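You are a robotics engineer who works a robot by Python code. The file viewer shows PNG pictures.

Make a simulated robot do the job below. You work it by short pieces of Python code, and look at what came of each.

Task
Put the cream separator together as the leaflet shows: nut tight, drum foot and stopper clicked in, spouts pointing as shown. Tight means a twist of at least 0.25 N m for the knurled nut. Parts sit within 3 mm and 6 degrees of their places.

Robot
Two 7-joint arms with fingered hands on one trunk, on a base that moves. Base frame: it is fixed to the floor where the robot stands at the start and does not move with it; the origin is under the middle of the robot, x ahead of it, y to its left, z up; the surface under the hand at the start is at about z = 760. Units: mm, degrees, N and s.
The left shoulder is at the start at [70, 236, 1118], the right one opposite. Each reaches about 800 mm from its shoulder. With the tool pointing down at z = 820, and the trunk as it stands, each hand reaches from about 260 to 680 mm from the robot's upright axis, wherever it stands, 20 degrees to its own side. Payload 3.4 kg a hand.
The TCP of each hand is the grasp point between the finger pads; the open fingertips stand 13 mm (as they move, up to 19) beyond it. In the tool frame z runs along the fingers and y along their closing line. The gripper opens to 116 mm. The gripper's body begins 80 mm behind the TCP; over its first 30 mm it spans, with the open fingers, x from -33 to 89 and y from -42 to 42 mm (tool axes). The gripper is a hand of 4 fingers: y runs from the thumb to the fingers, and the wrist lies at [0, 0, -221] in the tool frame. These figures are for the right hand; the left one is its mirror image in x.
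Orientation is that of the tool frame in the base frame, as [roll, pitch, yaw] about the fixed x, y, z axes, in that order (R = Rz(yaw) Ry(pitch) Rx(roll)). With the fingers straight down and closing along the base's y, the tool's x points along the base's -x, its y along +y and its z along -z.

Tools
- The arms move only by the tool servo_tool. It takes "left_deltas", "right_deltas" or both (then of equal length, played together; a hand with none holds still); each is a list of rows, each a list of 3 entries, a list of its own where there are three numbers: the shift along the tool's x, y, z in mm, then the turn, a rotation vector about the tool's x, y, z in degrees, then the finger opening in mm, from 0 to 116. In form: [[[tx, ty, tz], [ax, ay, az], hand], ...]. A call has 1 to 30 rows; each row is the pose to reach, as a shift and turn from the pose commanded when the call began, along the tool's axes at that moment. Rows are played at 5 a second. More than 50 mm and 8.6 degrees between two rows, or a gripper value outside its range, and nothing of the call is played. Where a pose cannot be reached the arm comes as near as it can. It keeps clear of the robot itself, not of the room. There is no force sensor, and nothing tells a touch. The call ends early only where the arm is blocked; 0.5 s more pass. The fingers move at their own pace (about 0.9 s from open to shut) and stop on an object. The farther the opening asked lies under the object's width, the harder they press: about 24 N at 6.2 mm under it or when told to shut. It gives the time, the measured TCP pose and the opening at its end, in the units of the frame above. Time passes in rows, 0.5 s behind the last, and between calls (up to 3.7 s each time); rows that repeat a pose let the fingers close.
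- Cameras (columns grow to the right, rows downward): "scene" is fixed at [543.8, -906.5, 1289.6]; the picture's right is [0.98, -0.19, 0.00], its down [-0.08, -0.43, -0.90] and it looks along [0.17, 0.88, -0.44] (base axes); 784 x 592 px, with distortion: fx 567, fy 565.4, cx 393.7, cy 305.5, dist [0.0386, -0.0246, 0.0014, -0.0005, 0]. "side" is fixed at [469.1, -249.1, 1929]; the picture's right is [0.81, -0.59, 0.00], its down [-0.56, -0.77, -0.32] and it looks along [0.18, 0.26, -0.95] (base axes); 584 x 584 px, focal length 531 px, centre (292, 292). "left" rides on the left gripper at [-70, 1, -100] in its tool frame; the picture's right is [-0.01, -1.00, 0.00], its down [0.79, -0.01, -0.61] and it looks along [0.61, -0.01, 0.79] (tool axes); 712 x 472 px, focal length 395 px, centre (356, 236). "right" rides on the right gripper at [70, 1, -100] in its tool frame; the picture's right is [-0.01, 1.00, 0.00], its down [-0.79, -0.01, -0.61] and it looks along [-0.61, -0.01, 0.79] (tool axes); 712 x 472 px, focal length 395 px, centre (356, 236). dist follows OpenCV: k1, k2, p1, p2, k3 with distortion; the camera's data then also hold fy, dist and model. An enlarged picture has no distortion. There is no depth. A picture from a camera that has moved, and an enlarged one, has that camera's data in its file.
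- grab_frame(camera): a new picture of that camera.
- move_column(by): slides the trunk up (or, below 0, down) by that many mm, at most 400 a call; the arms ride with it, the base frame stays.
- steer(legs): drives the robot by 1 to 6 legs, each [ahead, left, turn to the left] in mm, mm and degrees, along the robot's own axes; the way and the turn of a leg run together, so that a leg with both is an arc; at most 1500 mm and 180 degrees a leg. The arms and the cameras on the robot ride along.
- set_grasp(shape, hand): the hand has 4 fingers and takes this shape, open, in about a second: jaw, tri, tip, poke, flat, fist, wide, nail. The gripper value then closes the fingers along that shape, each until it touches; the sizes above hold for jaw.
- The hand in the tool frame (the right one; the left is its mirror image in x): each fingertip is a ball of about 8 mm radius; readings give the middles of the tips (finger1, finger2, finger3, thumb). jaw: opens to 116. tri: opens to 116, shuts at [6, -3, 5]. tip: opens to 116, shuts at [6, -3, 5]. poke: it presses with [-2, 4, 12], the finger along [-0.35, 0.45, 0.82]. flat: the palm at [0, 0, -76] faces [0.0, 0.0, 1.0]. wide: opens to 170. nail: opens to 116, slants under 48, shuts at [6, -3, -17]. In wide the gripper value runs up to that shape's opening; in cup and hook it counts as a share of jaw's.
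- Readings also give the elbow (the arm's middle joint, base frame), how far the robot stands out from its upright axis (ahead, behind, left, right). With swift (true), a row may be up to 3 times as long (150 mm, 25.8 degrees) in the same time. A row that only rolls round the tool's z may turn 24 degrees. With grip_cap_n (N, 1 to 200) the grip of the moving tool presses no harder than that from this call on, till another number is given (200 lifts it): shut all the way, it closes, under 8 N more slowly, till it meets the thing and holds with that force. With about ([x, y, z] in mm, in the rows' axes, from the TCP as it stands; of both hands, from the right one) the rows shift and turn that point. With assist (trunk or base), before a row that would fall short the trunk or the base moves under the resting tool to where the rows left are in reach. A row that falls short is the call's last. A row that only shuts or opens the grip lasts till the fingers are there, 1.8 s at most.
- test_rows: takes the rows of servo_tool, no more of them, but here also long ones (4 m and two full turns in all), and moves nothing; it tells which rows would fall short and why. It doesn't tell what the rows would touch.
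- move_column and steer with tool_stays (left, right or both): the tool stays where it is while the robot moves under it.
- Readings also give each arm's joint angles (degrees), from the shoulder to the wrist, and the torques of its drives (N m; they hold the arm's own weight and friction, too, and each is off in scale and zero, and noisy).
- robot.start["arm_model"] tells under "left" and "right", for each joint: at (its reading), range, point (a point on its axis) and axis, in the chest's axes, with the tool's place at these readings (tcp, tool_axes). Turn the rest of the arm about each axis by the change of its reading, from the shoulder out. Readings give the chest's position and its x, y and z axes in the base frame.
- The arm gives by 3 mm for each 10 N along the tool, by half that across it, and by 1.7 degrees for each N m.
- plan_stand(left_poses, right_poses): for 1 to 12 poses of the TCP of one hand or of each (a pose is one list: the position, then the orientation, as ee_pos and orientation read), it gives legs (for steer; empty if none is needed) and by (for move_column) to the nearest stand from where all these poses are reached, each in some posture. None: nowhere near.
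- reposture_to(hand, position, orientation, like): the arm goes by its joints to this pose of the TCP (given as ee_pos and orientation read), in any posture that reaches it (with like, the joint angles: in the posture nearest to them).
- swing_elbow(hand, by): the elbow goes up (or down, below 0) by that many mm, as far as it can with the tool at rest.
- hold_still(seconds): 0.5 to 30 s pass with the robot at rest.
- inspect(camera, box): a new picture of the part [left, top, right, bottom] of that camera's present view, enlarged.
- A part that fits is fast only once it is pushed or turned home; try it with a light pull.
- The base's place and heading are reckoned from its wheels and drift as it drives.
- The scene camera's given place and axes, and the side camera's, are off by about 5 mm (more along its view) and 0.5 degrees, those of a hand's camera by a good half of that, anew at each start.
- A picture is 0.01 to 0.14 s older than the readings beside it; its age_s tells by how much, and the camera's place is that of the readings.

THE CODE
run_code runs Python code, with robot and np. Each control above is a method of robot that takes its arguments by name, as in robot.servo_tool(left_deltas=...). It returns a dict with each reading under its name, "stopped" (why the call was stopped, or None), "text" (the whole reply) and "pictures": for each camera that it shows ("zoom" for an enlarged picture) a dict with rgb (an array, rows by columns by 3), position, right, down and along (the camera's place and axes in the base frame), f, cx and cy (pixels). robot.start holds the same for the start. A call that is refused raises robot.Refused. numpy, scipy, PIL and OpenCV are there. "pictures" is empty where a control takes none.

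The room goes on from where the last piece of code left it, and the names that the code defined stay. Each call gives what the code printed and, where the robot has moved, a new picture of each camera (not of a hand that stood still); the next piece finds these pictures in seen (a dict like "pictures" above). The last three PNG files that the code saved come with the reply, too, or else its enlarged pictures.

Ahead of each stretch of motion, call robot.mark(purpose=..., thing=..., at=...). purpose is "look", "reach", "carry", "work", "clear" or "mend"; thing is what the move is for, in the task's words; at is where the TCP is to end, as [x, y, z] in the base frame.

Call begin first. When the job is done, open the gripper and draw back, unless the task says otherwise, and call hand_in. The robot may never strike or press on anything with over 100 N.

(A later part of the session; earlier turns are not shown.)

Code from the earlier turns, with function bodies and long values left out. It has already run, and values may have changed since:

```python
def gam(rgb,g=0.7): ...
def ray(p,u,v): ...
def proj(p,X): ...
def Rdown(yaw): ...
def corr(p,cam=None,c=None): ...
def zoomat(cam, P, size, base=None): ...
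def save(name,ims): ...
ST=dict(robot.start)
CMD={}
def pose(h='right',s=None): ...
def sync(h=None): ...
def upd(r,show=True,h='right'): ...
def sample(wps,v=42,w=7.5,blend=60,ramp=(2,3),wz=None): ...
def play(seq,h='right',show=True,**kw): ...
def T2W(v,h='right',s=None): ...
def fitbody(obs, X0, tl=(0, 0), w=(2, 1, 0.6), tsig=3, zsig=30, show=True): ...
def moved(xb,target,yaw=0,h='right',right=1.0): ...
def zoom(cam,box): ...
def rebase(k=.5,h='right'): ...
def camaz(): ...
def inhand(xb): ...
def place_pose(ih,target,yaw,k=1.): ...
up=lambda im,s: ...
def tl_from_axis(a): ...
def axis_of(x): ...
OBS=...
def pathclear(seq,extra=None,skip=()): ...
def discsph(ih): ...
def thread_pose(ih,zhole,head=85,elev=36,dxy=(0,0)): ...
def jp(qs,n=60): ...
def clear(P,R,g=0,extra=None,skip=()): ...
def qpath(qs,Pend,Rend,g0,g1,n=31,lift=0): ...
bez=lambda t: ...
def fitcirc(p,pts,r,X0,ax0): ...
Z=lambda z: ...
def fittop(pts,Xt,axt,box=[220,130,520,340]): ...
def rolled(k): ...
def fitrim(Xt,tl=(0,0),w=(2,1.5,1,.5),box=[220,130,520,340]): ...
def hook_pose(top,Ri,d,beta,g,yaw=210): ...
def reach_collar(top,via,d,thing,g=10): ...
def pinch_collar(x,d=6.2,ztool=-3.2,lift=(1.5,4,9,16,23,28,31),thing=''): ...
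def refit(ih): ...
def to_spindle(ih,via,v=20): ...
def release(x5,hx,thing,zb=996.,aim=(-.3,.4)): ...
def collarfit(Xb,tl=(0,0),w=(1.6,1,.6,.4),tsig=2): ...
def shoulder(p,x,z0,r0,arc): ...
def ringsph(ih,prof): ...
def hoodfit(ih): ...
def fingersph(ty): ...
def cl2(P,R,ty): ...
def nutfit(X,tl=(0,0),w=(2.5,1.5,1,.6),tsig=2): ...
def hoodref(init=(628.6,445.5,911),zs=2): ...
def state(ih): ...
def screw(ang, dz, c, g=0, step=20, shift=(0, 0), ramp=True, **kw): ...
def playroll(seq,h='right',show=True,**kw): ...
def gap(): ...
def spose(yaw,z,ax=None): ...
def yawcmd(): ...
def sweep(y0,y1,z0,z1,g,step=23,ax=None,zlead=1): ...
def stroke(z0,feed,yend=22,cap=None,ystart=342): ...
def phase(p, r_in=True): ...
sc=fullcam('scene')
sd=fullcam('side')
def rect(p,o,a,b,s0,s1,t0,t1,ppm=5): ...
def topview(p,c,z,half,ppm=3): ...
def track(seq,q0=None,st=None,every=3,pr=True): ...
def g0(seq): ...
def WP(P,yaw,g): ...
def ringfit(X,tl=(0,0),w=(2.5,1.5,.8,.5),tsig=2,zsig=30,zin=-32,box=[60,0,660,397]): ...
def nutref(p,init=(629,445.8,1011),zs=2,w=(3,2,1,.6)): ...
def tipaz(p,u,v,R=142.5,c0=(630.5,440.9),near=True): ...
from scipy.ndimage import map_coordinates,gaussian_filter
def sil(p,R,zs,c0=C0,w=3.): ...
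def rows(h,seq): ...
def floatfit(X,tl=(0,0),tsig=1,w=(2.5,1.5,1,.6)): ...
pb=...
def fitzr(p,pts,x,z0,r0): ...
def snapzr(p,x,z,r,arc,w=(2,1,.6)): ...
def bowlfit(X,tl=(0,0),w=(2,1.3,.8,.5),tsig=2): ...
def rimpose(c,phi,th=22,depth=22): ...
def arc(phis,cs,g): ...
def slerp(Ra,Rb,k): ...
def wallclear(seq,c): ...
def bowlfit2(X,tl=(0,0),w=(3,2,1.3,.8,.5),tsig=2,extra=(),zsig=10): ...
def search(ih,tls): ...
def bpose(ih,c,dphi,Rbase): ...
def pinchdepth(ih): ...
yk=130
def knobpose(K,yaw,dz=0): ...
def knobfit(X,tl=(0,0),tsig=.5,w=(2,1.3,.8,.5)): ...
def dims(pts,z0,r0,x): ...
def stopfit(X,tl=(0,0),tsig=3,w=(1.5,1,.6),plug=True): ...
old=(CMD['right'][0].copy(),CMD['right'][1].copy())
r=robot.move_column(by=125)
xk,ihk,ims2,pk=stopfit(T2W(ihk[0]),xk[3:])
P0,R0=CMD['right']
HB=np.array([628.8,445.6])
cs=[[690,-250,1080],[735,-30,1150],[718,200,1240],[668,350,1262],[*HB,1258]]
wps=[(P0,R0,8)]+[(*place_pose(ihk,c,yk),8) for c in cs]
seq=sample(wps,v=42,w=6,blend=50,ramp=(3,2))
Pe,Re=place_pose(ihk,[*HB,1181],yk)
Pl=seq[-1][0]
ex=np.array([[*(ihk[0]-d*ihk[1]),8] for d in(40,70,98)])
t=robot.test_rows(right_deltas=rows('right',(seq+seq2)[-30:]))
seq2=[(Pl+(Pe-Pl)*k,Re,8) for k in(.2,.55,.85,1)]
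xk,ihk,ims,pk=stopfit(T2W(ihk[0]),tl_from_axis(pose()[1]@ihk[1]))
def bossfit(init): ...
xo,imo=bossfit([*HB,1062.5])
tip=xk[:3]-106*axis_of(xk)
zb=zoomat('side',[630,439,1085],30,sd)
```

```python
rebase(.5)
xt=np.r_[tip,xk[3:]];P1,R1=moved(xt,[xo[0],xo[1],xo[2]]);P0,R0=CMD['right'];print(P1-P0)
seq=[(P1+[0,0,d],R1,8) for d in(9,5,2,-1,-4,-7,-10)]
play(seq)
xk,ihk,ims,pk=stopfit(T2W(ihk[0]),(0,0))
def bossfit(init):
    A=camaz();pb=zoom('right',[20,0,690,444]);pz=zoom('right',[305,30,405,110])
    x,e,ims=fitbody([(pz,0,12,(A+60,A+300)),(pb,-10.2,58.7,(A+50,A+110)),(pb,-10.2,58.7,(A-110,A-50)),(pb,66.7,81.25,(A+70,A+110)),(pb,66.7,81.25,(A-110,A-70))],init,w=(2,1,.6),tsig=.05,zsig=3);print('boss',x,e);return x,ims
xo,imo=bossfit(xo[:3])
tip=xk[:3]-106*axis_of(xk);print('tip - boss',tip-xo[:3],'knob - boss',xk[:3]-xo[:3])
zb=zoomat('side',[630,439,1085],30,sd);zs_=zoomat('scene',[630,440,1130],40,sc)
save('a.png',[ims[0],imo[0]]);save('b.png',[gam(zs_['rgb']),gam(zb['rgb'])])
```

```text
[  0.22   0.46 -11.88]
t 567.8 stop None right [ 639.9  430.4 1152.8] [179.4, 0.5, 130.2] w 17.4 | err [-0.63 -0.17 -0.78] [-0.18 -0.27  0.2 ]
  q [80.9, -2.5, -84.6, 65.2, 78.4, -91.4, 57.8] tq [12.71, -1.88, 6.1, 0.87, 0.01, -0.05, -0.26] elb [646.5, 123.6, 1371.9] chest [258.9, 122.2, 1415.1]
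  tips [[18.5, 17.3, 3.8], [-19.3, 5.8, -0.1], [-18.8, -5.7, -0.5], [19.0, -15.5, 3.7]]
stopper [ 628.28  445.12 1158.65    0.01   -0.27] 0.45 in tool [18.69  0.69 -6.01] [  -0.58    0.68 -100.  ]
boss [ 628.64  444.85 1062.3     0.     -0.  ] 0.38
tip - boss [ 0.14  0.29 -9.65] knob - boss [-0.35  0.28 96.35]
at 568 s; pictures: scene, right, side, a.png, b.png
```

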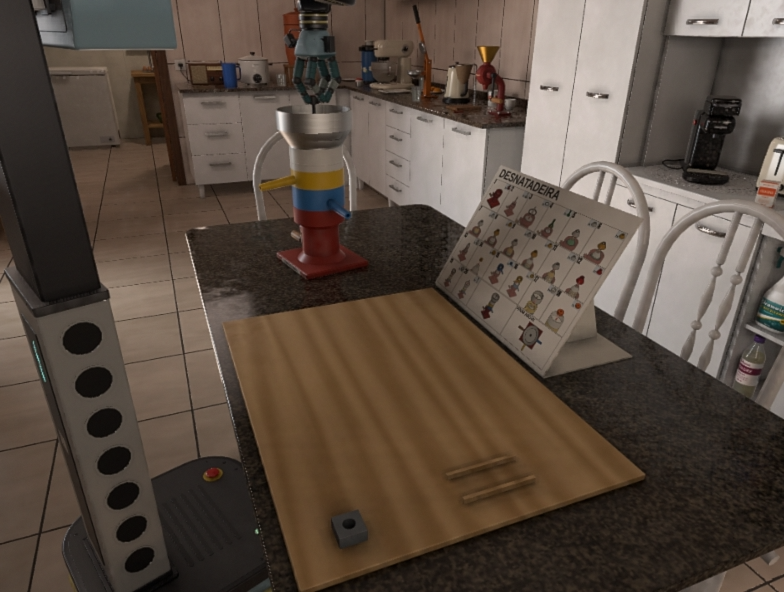

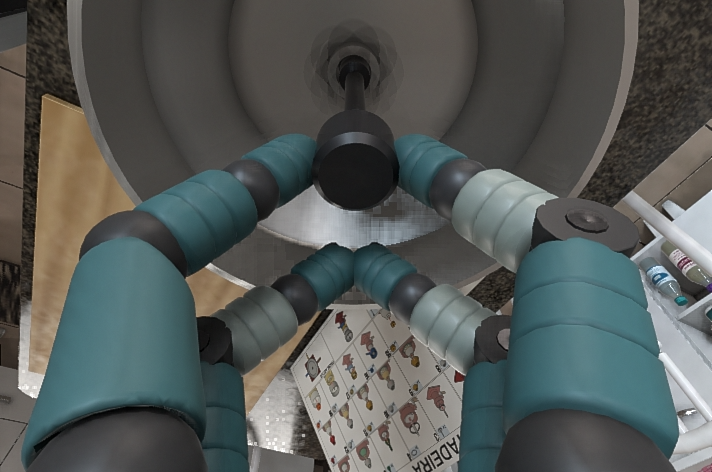

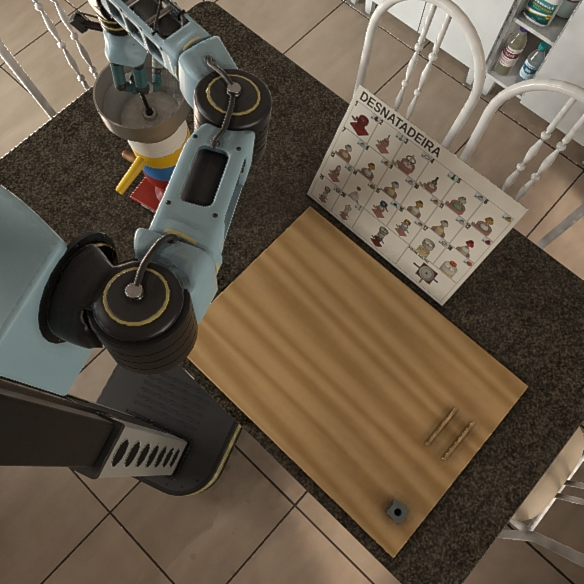

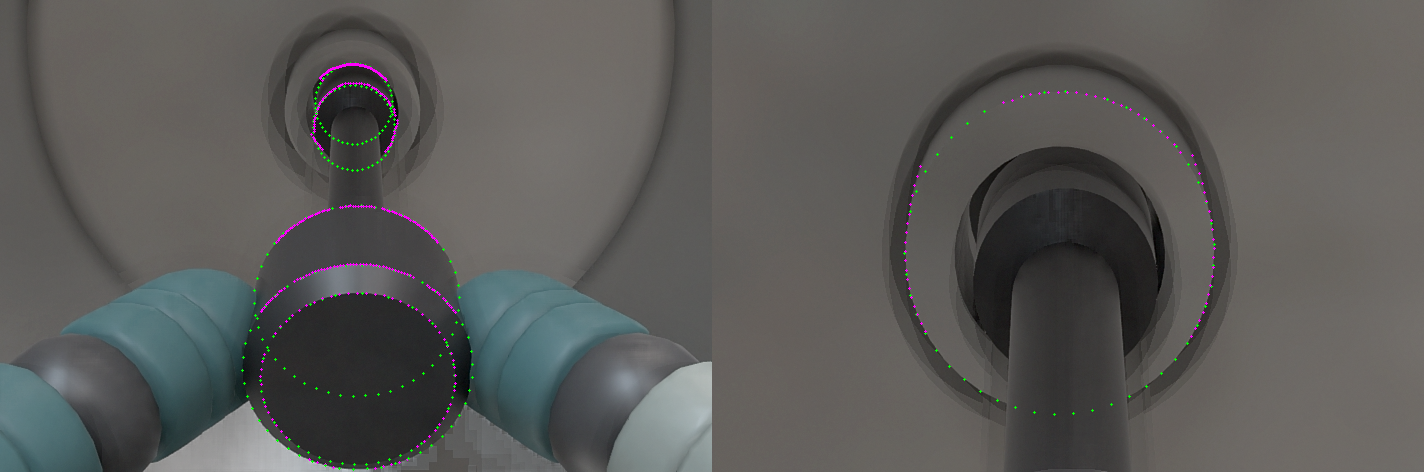

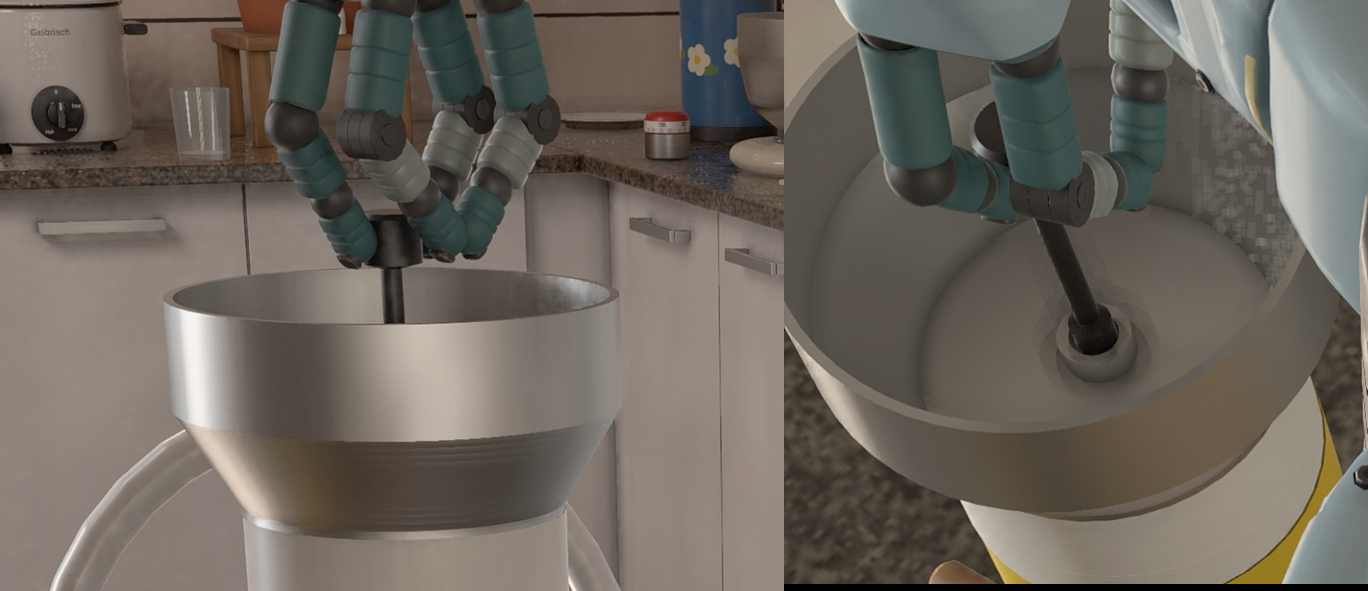

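```python
def knobz(z0):
    p=zoomat('scene',[630,440,1130],40,sc);c=corr(p);im=gaussian_filter(p['rgb'].astype(float),(.7,.7,0))
    zs=np.arange(z0-6,z0+6,.05);g=0
    for dx in(-3,-1.5,0,1.5,3):
        uv=proj(c,np.c_[np.full(len(zs),630.8+dx),np.full(len(zs),439.2+9.7),zs]);v=map_coordinates(im.sum(2),[uv[:,1],uv[:,0]],order=3);g=g+np.gradient(v)
    return round(zs[np.argmax(g)],2),p
k0,p0=knobz(1159.5);print('knob top',k0)
robot.mark(purpose='work',thing='stopper',at=(CMD['right'][0]-[0,0,9]).tolist())
P0,R0=CMD['right'];PS=P0.copy()
play([(P0+[0.3,-0.2,-d],R0,8) for d in(1.5,3.5,5.5,7)],grip_cap_n=24)
k1,p1=knobz(k0-5);print('knob top',k1,k1-k0)
xk,ihk,ims,pk=stopfit(T2W(ihk[0]),(0,0),plug=False,tsig=.1)
zb=zoomat('side',[630,439,1085],30,sd);pz=zoom('right',[305,30,405,110])
save('a.png',[ims[0],gam(pz['rgb'])]);save('b.png',[gam(p1['rgb']),gam(zb['rgb'])])
```

```text
knob top 1157.25
t 568.8 stop None right [ 640.1  431.  1148.3] [179.3, 0.4, 130.2] w 16.5 | err [-0.73  0.63  1.72] [-0.04 -0.28  0.2 ]
  q [80.4, -2.4, -84.7, 65.0, 78.1, -90.9, 57.5] tq [10.06, -1.03, 4.95, 1.17, -0.03, -0.25, -0.37] elb [648.9, 122.5, 1368.7] chest [259.4, 121.0, 1413.9]
  tips [[18.5, 17.3, 3.8], [-19.3, 5.8, -0.1], [-19.4, -4.6, 0.2], [19.0, -15.5, 3.7]]
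knob top 1153.1 -4.150000000000091
stopper [ 628.56  445.86 1154.69   -0.01   -0.2 ] 0.13 in tool [18.75  0.85 -6.51] [ -0.45   0.96 -99.99]
at 569 s; pictures: scene, right, side, a.png, b.png
```

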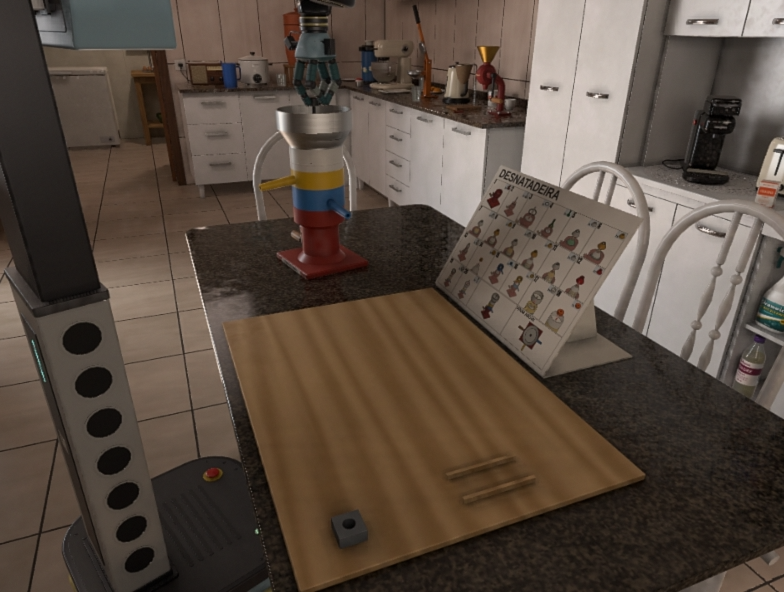

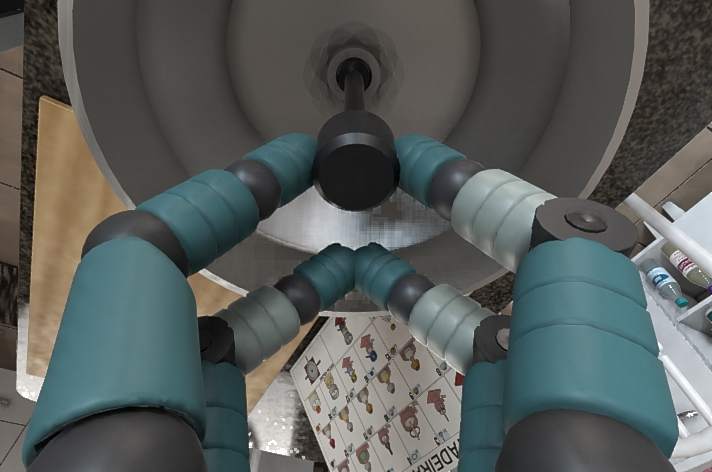

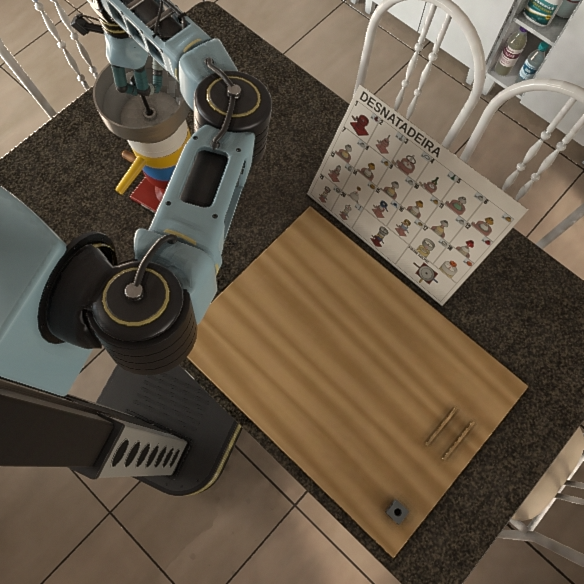

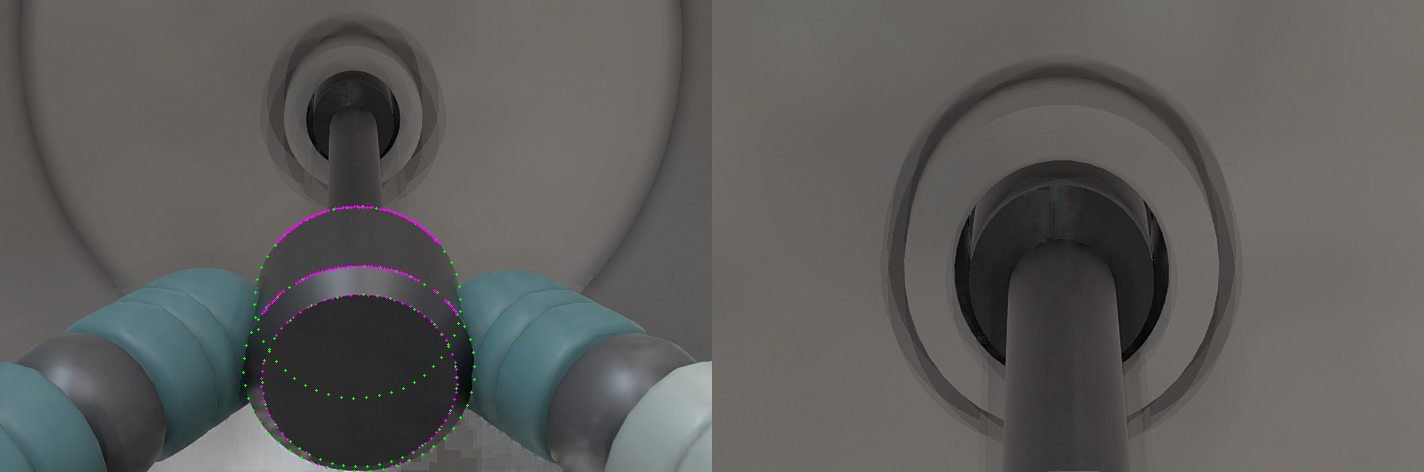

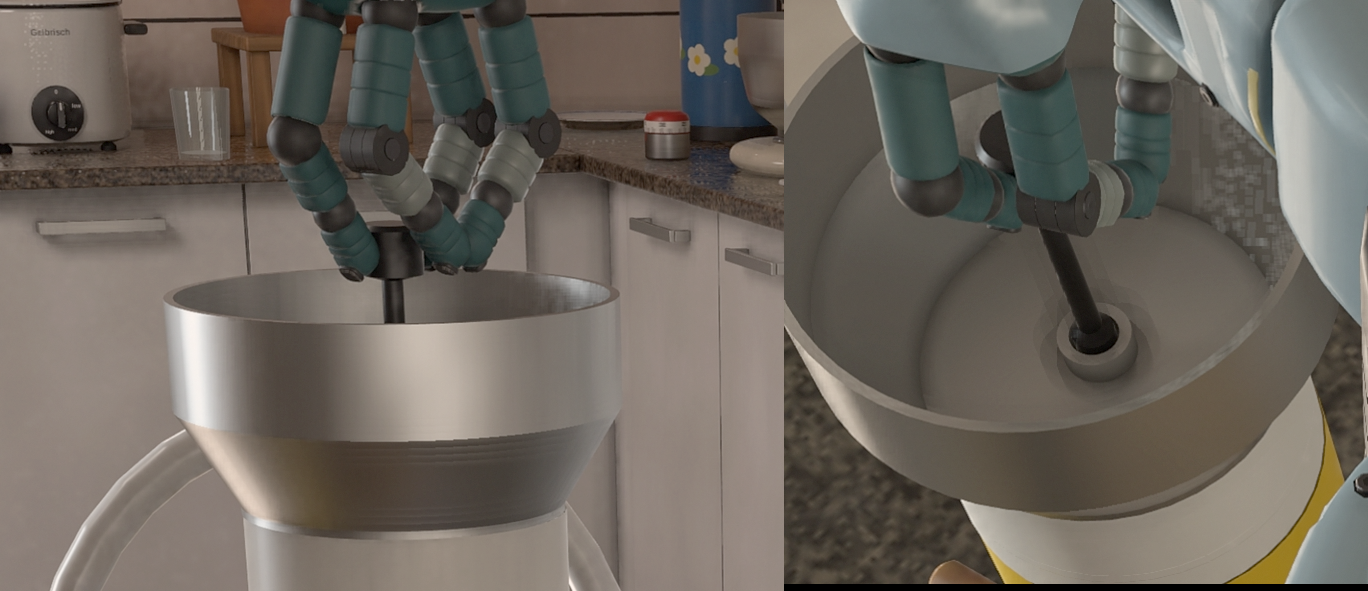

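```python
P0,R0=CMD['right']
play([(P0+[0,0,-d],R0,8) for d in(1.5,3,4.5)])
k2,p1=knobz(k1-2);print('knob top',k2,k2-k0)
xk,ihk,ims,pk=stopfit(T2W(ihk[0]),(0,0),plug=False,tsig=.1)
zb=zoomat('side',[630,439,1085],30,sd);pz=zoom('right',[305,30,405,110])
save('a.png',[ims[0],gam(pz['rgb'])]);save('b.png',[gam(p1['rgb']),gam(zb['rgb'])])
```

```text
t 569.6 stop None right [ 640.6  430.1 1148.8] [179.2, 0.1, 130.1] w 16.7 | err [-0.23 -0.27  6.72] [ 0.26 -0.16  0.1 ]
  q [80.2, -2.4, -84.6, 64.9, 77.9, -90.5, 57.3] tq [6.36, -0.11, 1.77, -0.18, -0.02, -0.47, -0.29] elb [646.6, 120.8, 1369.8] chest [257.4, 120.7, 1413.6]
  tips [[18.5, 17.3, 3.8], [-19.3, 5.8, -0.1], [-19.4, -4.6, 0.2], [19.0, -15.5, 3.7]]
knob top 1153.1 -4.150000000000091
stopper [ 629.12  445.05 1155.91   -0.02   -0.2 ] 0.15 in tool [18.82  0.95 -7.13] [  0.08   1.15 -99.99]
at 570 s; pictures: scene, side, a.png, b.png
```

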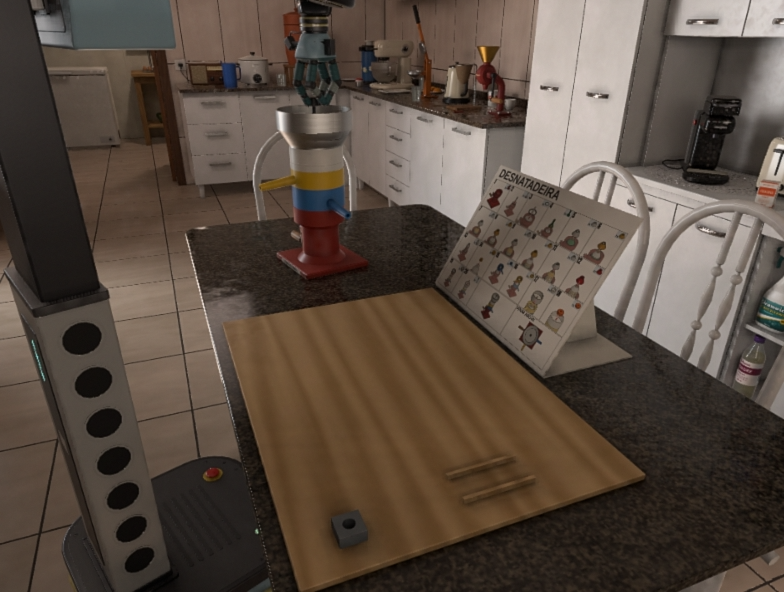

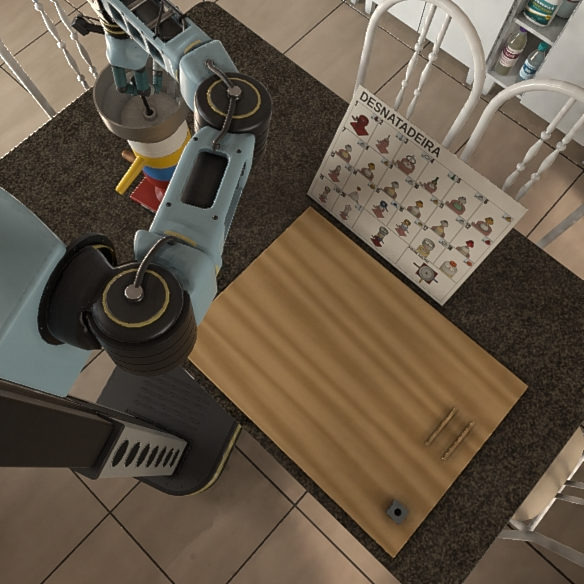

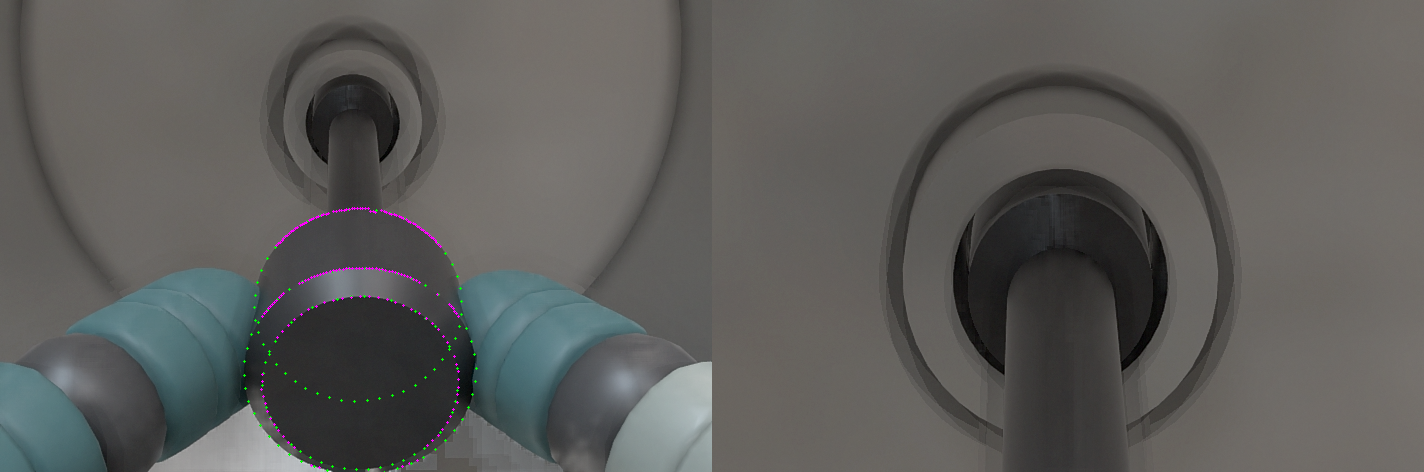

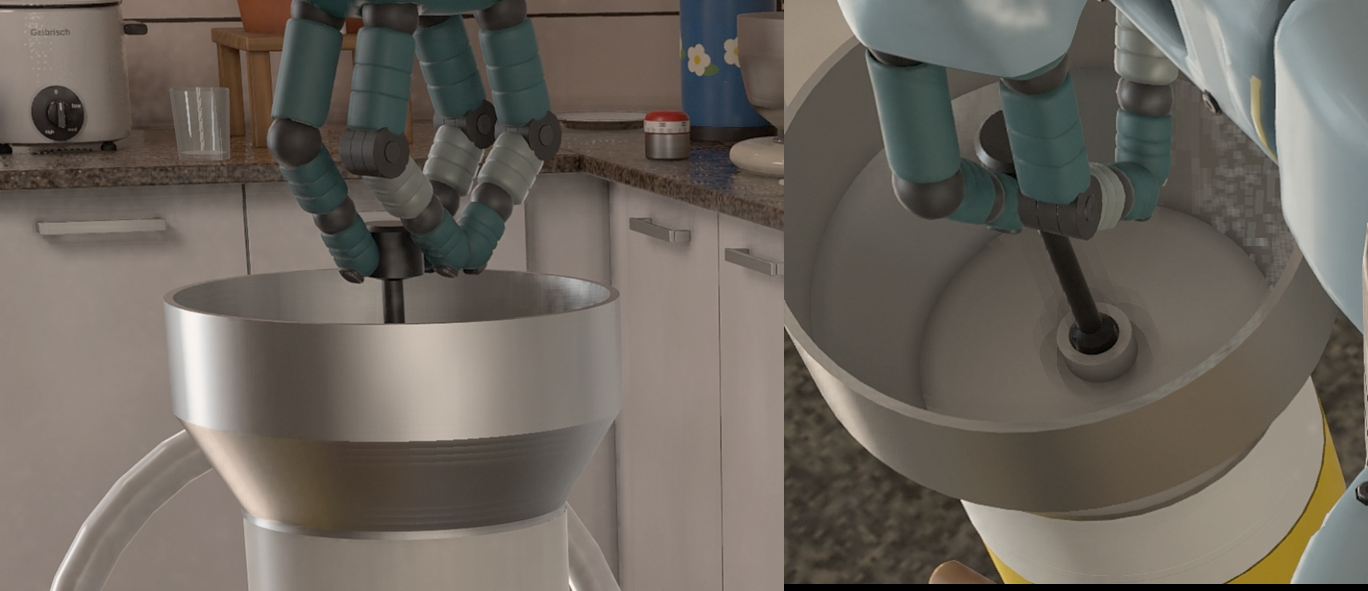

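```python
o,d=ray(corr(pb),699/2,299/2);c0=np.array([765.41,-241.94]);a=d[:2]@d[:2];b_=2*d[:2]@(o[:2]-c0);c_=((o[:2]-c0)**2).sum()-8.05**2;t=(-b_+np.sqrt(b_*b_-4*a*c_))/(2*a);print('hole bottom below boss top',855.8-66.7-(o+t*d)[2])
def rimz(p):
    x,e,_=fitbody([(p,0,84.8,(170,370)),(p,-40,84.5,(200,340))],[630.2,439.2,1129.8],w=(3,1.5,.8),tsig=.5,zsig=10,show=False);return np.round(x,2),e
print('bowl before',rimz(p1))
P0,R0=CMD['right']
play([(P0+[0,0,d],R0,8) for d in(3,6,8,9.3)])
k3,p3=knobz(k2+1);print('knob top',k3,k3-k2,'bowl',rimz(p3))
xk,ihk,ims,pk=stopfit(T2W(ihk[0]),(0,0),plug=False,tsig=.1)
zb=zoomat('side',[630,439,1085],30,sd);pz=zoom('right',[305,30,405,110])
save('a.png',[ims[0],gam(pz['rgb'])]);save('b.png',[gam(p3['rgb']),gam(zb['rgb'])])
```

```text
hole bottom below boss top 16.276181056220707
bowl before (array([ 630.65,  442.23, 1129.56,   -0.03,    0.03]), 0.22)
t 571.0 stop None right [ 639.9  431.8 1149.2] [179.4, 0.7, 130.1] w 16.8 | err [-0.93  1.43 -2.18] [-0.33 -0.4   0.1 ]
  q [82.0, -2.3, -86.2, 65.3, 80.1, -90.5, 57.9] tq [15.11, -0.61, 7.23, 0.57, -0.05, -0.07, -0.23] elb [648.3, 124.1, 1372.7] chest [258.9, 121.4, 1410.7]
  tips [[18.5, 17.3, 3.8], [-19.3, 5.8, -0.1], [-19.4, -4.6, 0.2], [19.0, -15.5, 3.7]]
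knob top 1153.1 0.0 bowl (array([ 630.69,  442.27, 1129.57,   -0.03,    0.03]), 0.23)
stopper [ 628.33  446.68 1154.96   -0.13   -0.17] 0.11 in tool [18.76  0.8  -5.98] [ -0.87   0.97 -99.99]
at 571 s; pictures: scene, side, a.png, b.png
```

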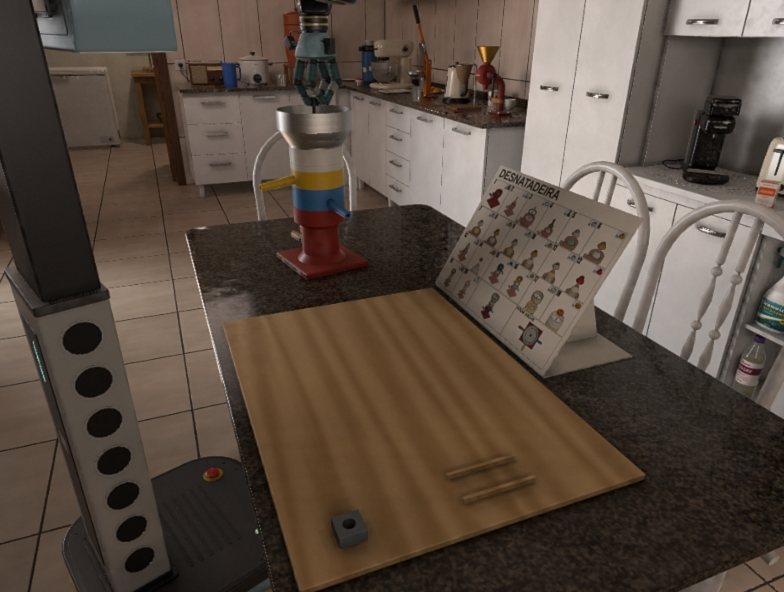

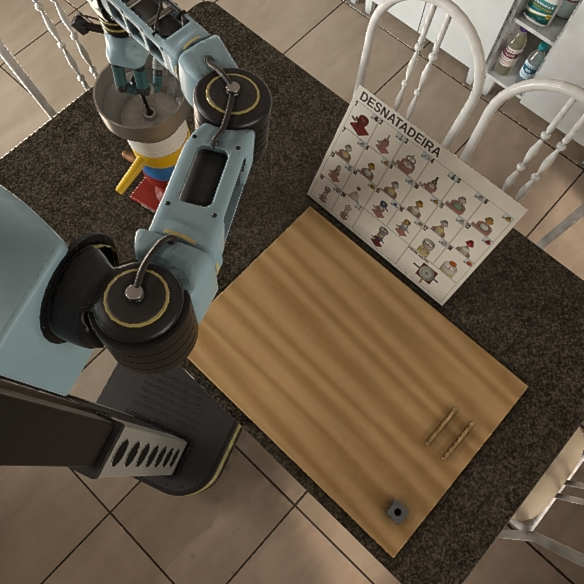

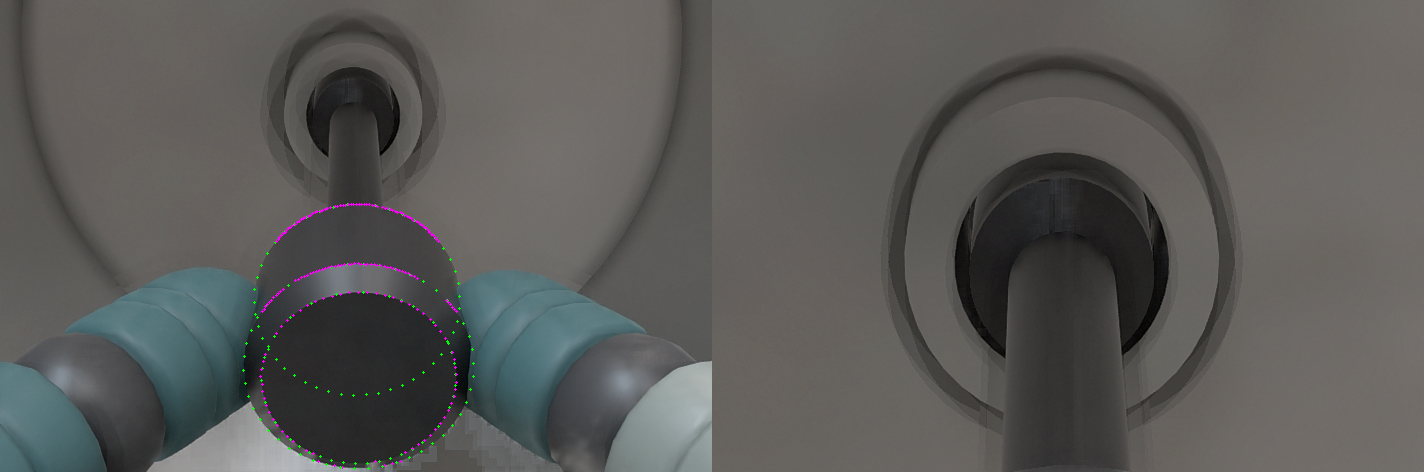

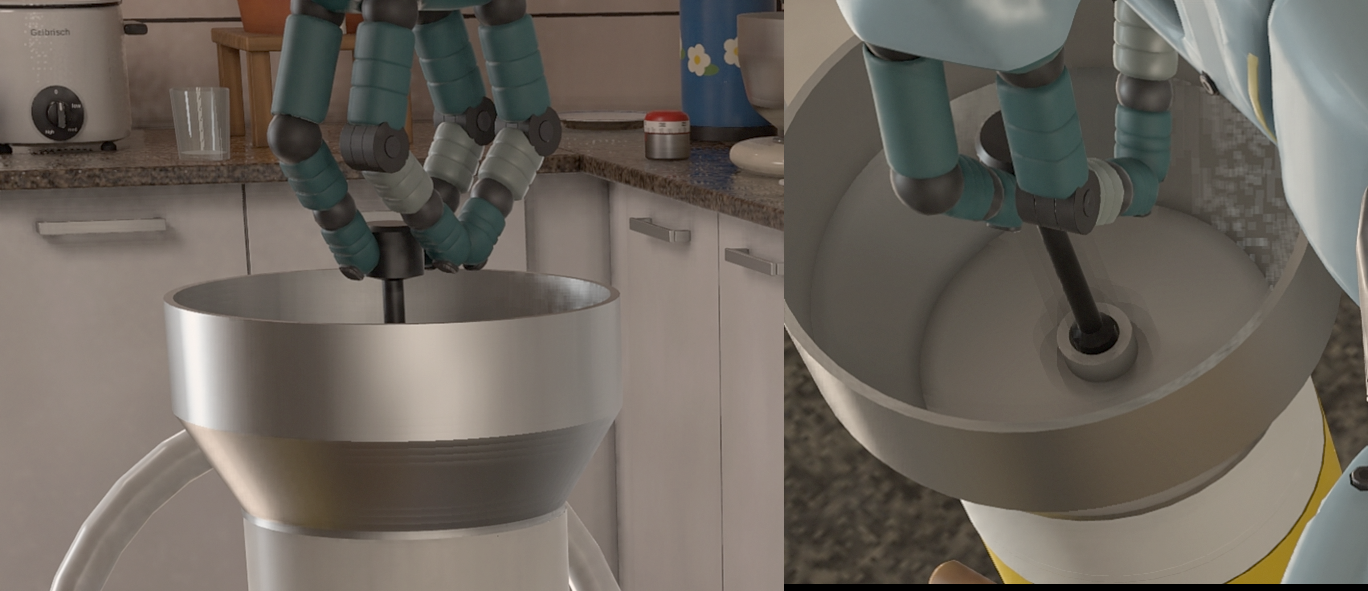

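```python
P0,R0=CMD['right'];Pn=P0-[0,0,2.2]
end=np.array([700.,190,1215])
robot.mark(purpose='clear',thing='stopper',at=end.tolist())
sA=[(Pn,R0,8),(Pn,R0,30),(Pn+[0,0,2],R0,46)]
wps=[sA[-1],(Pn+[0,0,52],R0,60),(np.array([670,330,1215.]),Rdown(130),100),(end,Rdown(130),116)]
seq=sample(wps,v=40,blend=40,ramp=(2,3))
OBS['knob']=(628.7,445.5,12,1155)
print(len(seq),pathclear(seq[2:]))
t=robot.test_rows(right_deltas=rows('right',sA+seq));print(t['text'][:60])
if 'every row' in t['text']:
    play(sA+seq)
    zs_=zoomat('scene',[620,430,965],215,sc);zd=zoomat('side',[615,420,1010],190,sd)
    save('a.png',up(gam(zs_['rgb']),2));save('b.png',up(gam(zd['rgb']),2))
```

```text
10 {}
every row is in reach
right fingertips at the last pose, as 
t 574.8 stop None right [ 699.5  189.2 1215.6] [-180.0, -0.1, 130.2] w 116.0 | err [-0.5 -0.8  0.6] [0.08 0.06 0.2 ]
  q [81.7, 50.0, -76.8, 116.9, 88.2, -98.4, 56.6] tq [10.74, -0.82, 6.99, 0.13, 0.09, -0.24, -0.2] elb [705.1, -113.6, 1394.0] chest [259.8, 121.9, 1414.7]
  tips [[19.5, 66.4, 5.9], [-19.2, 66.2, 5.4], [-19.7, -65.5, 5.1], [19.1, -65.9, 5.5]]
at 575 s; pictures: scene, right, side, a.png, b.png
```

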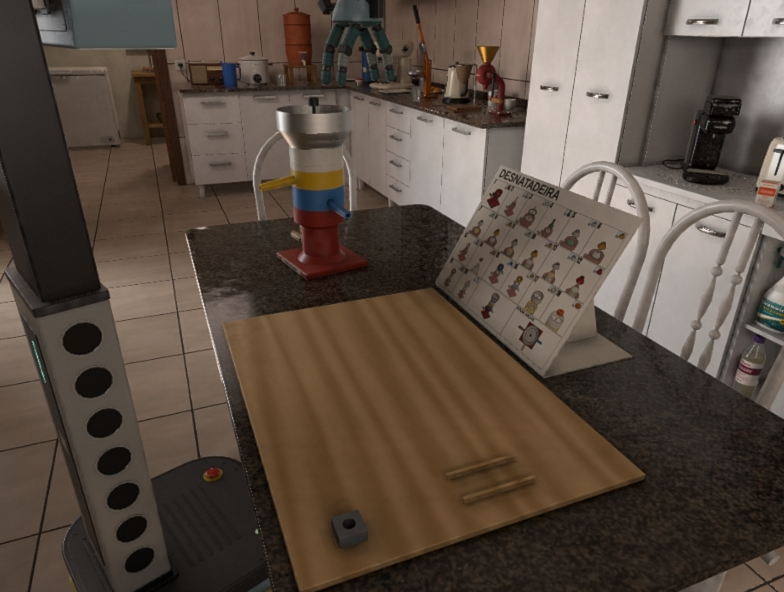

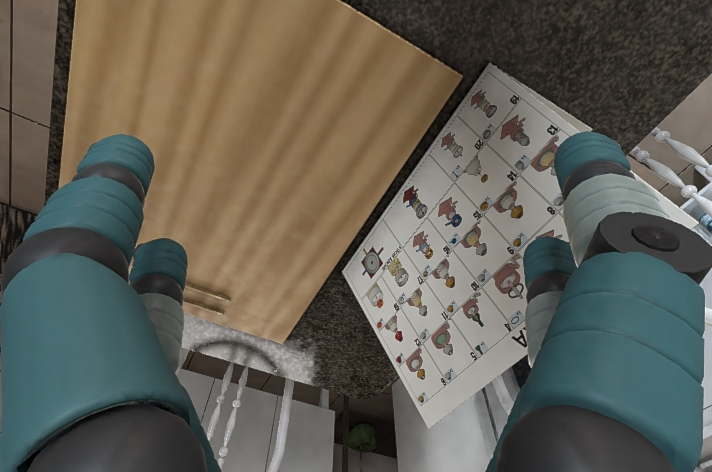

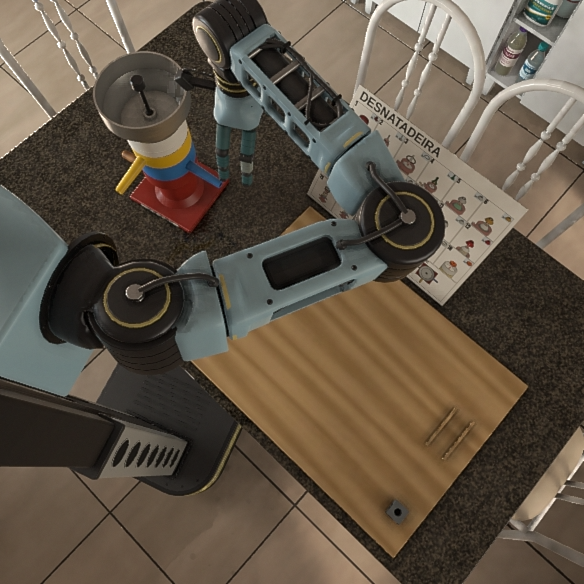

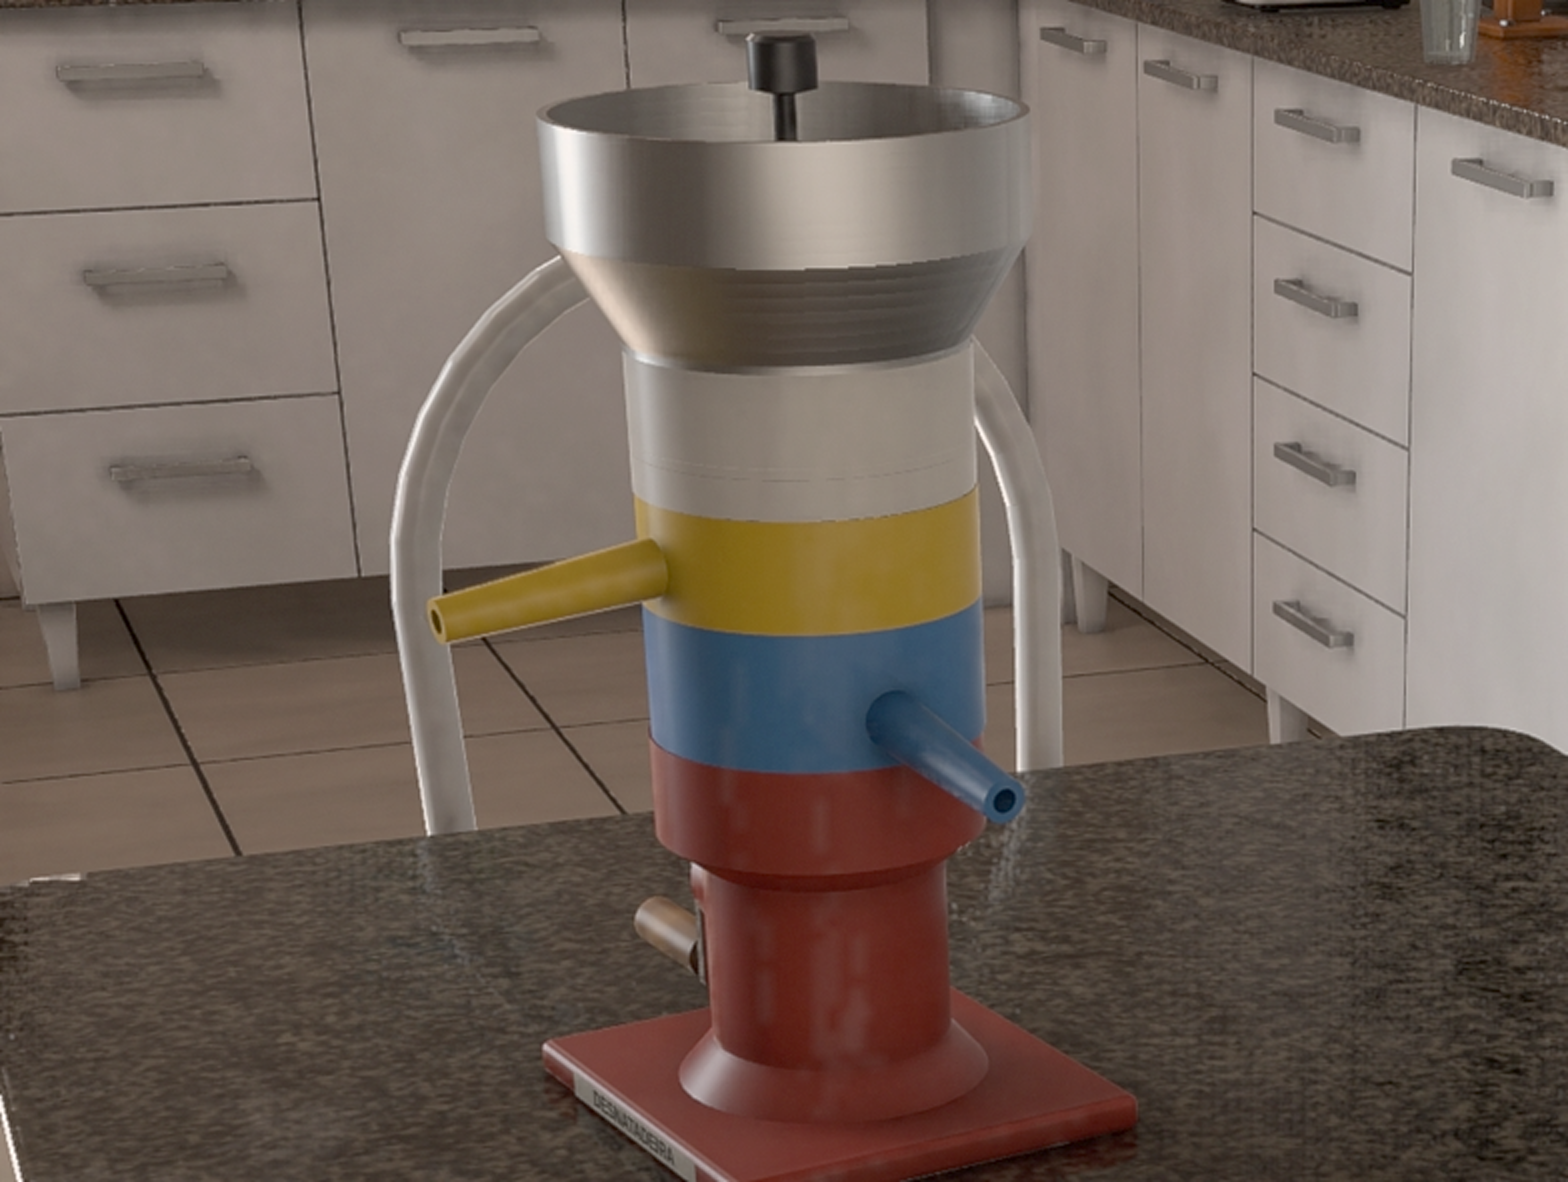

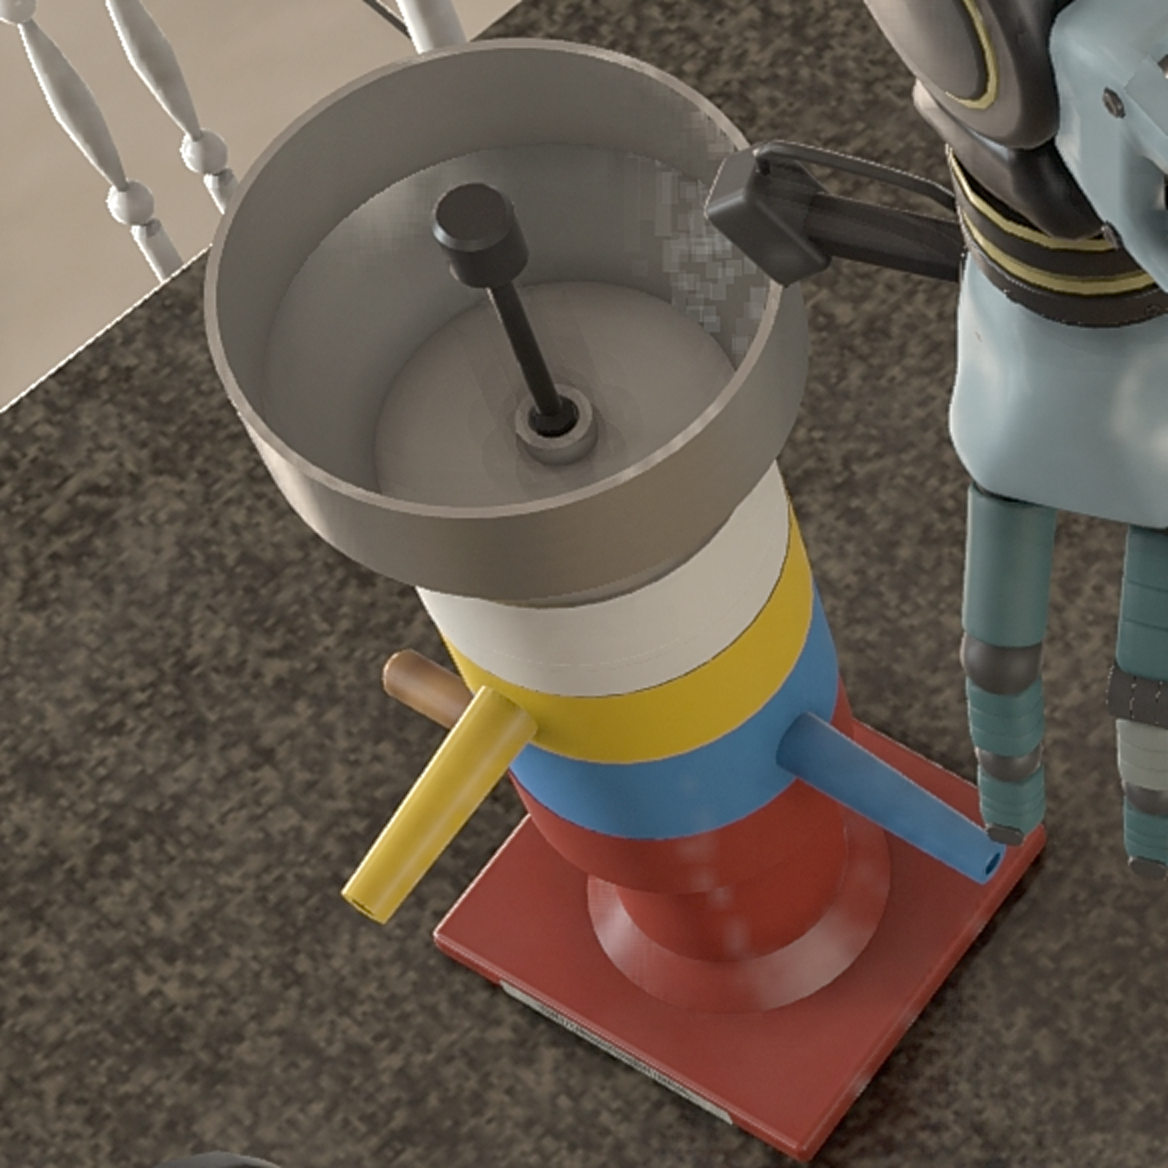

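```python
from PIL import Image
r1 = robot.grab_frame(camera="scene")
r2 = robot.grab_frame(camera="side")
Image.fromarray(r1["pictures"]["scene"]["rgb"]).save("final_scene.png")
Image.fromarray(r2["pictures"]["side"]["rgb"]).save("final_side.png")
print(r2["text"][:1500])
```

```text
taken
at 575 s; pictures: final_scene.png, final_side.png
```

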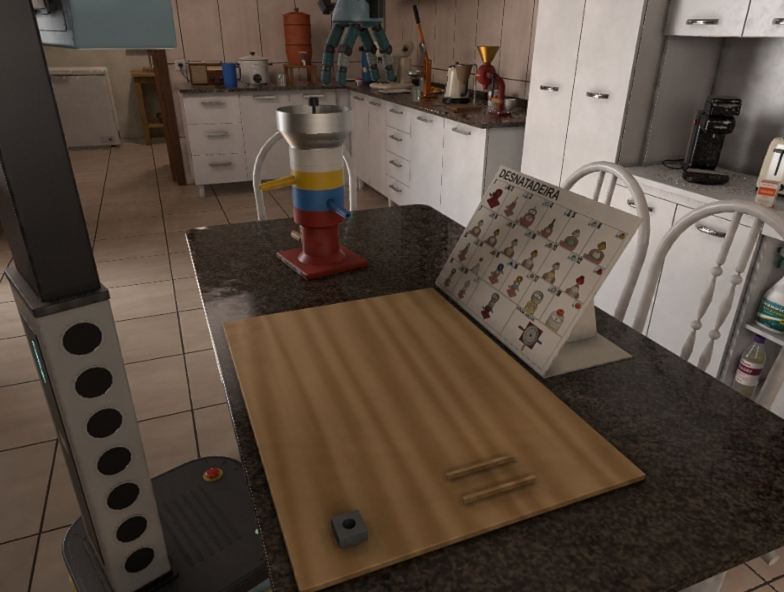

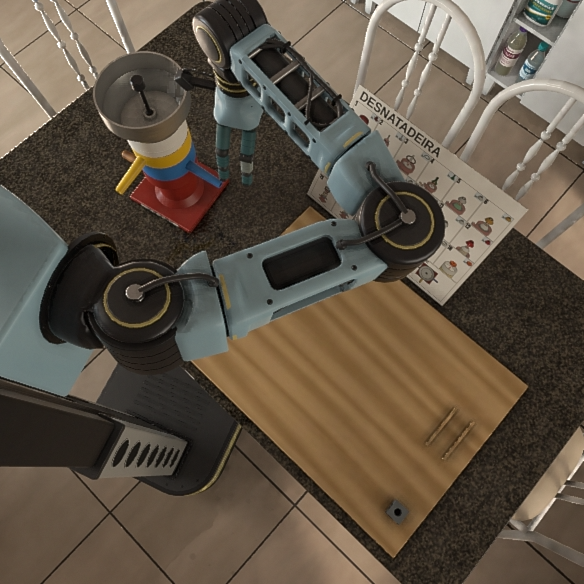

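Request:
hand_in()

```text
Handed in.
```

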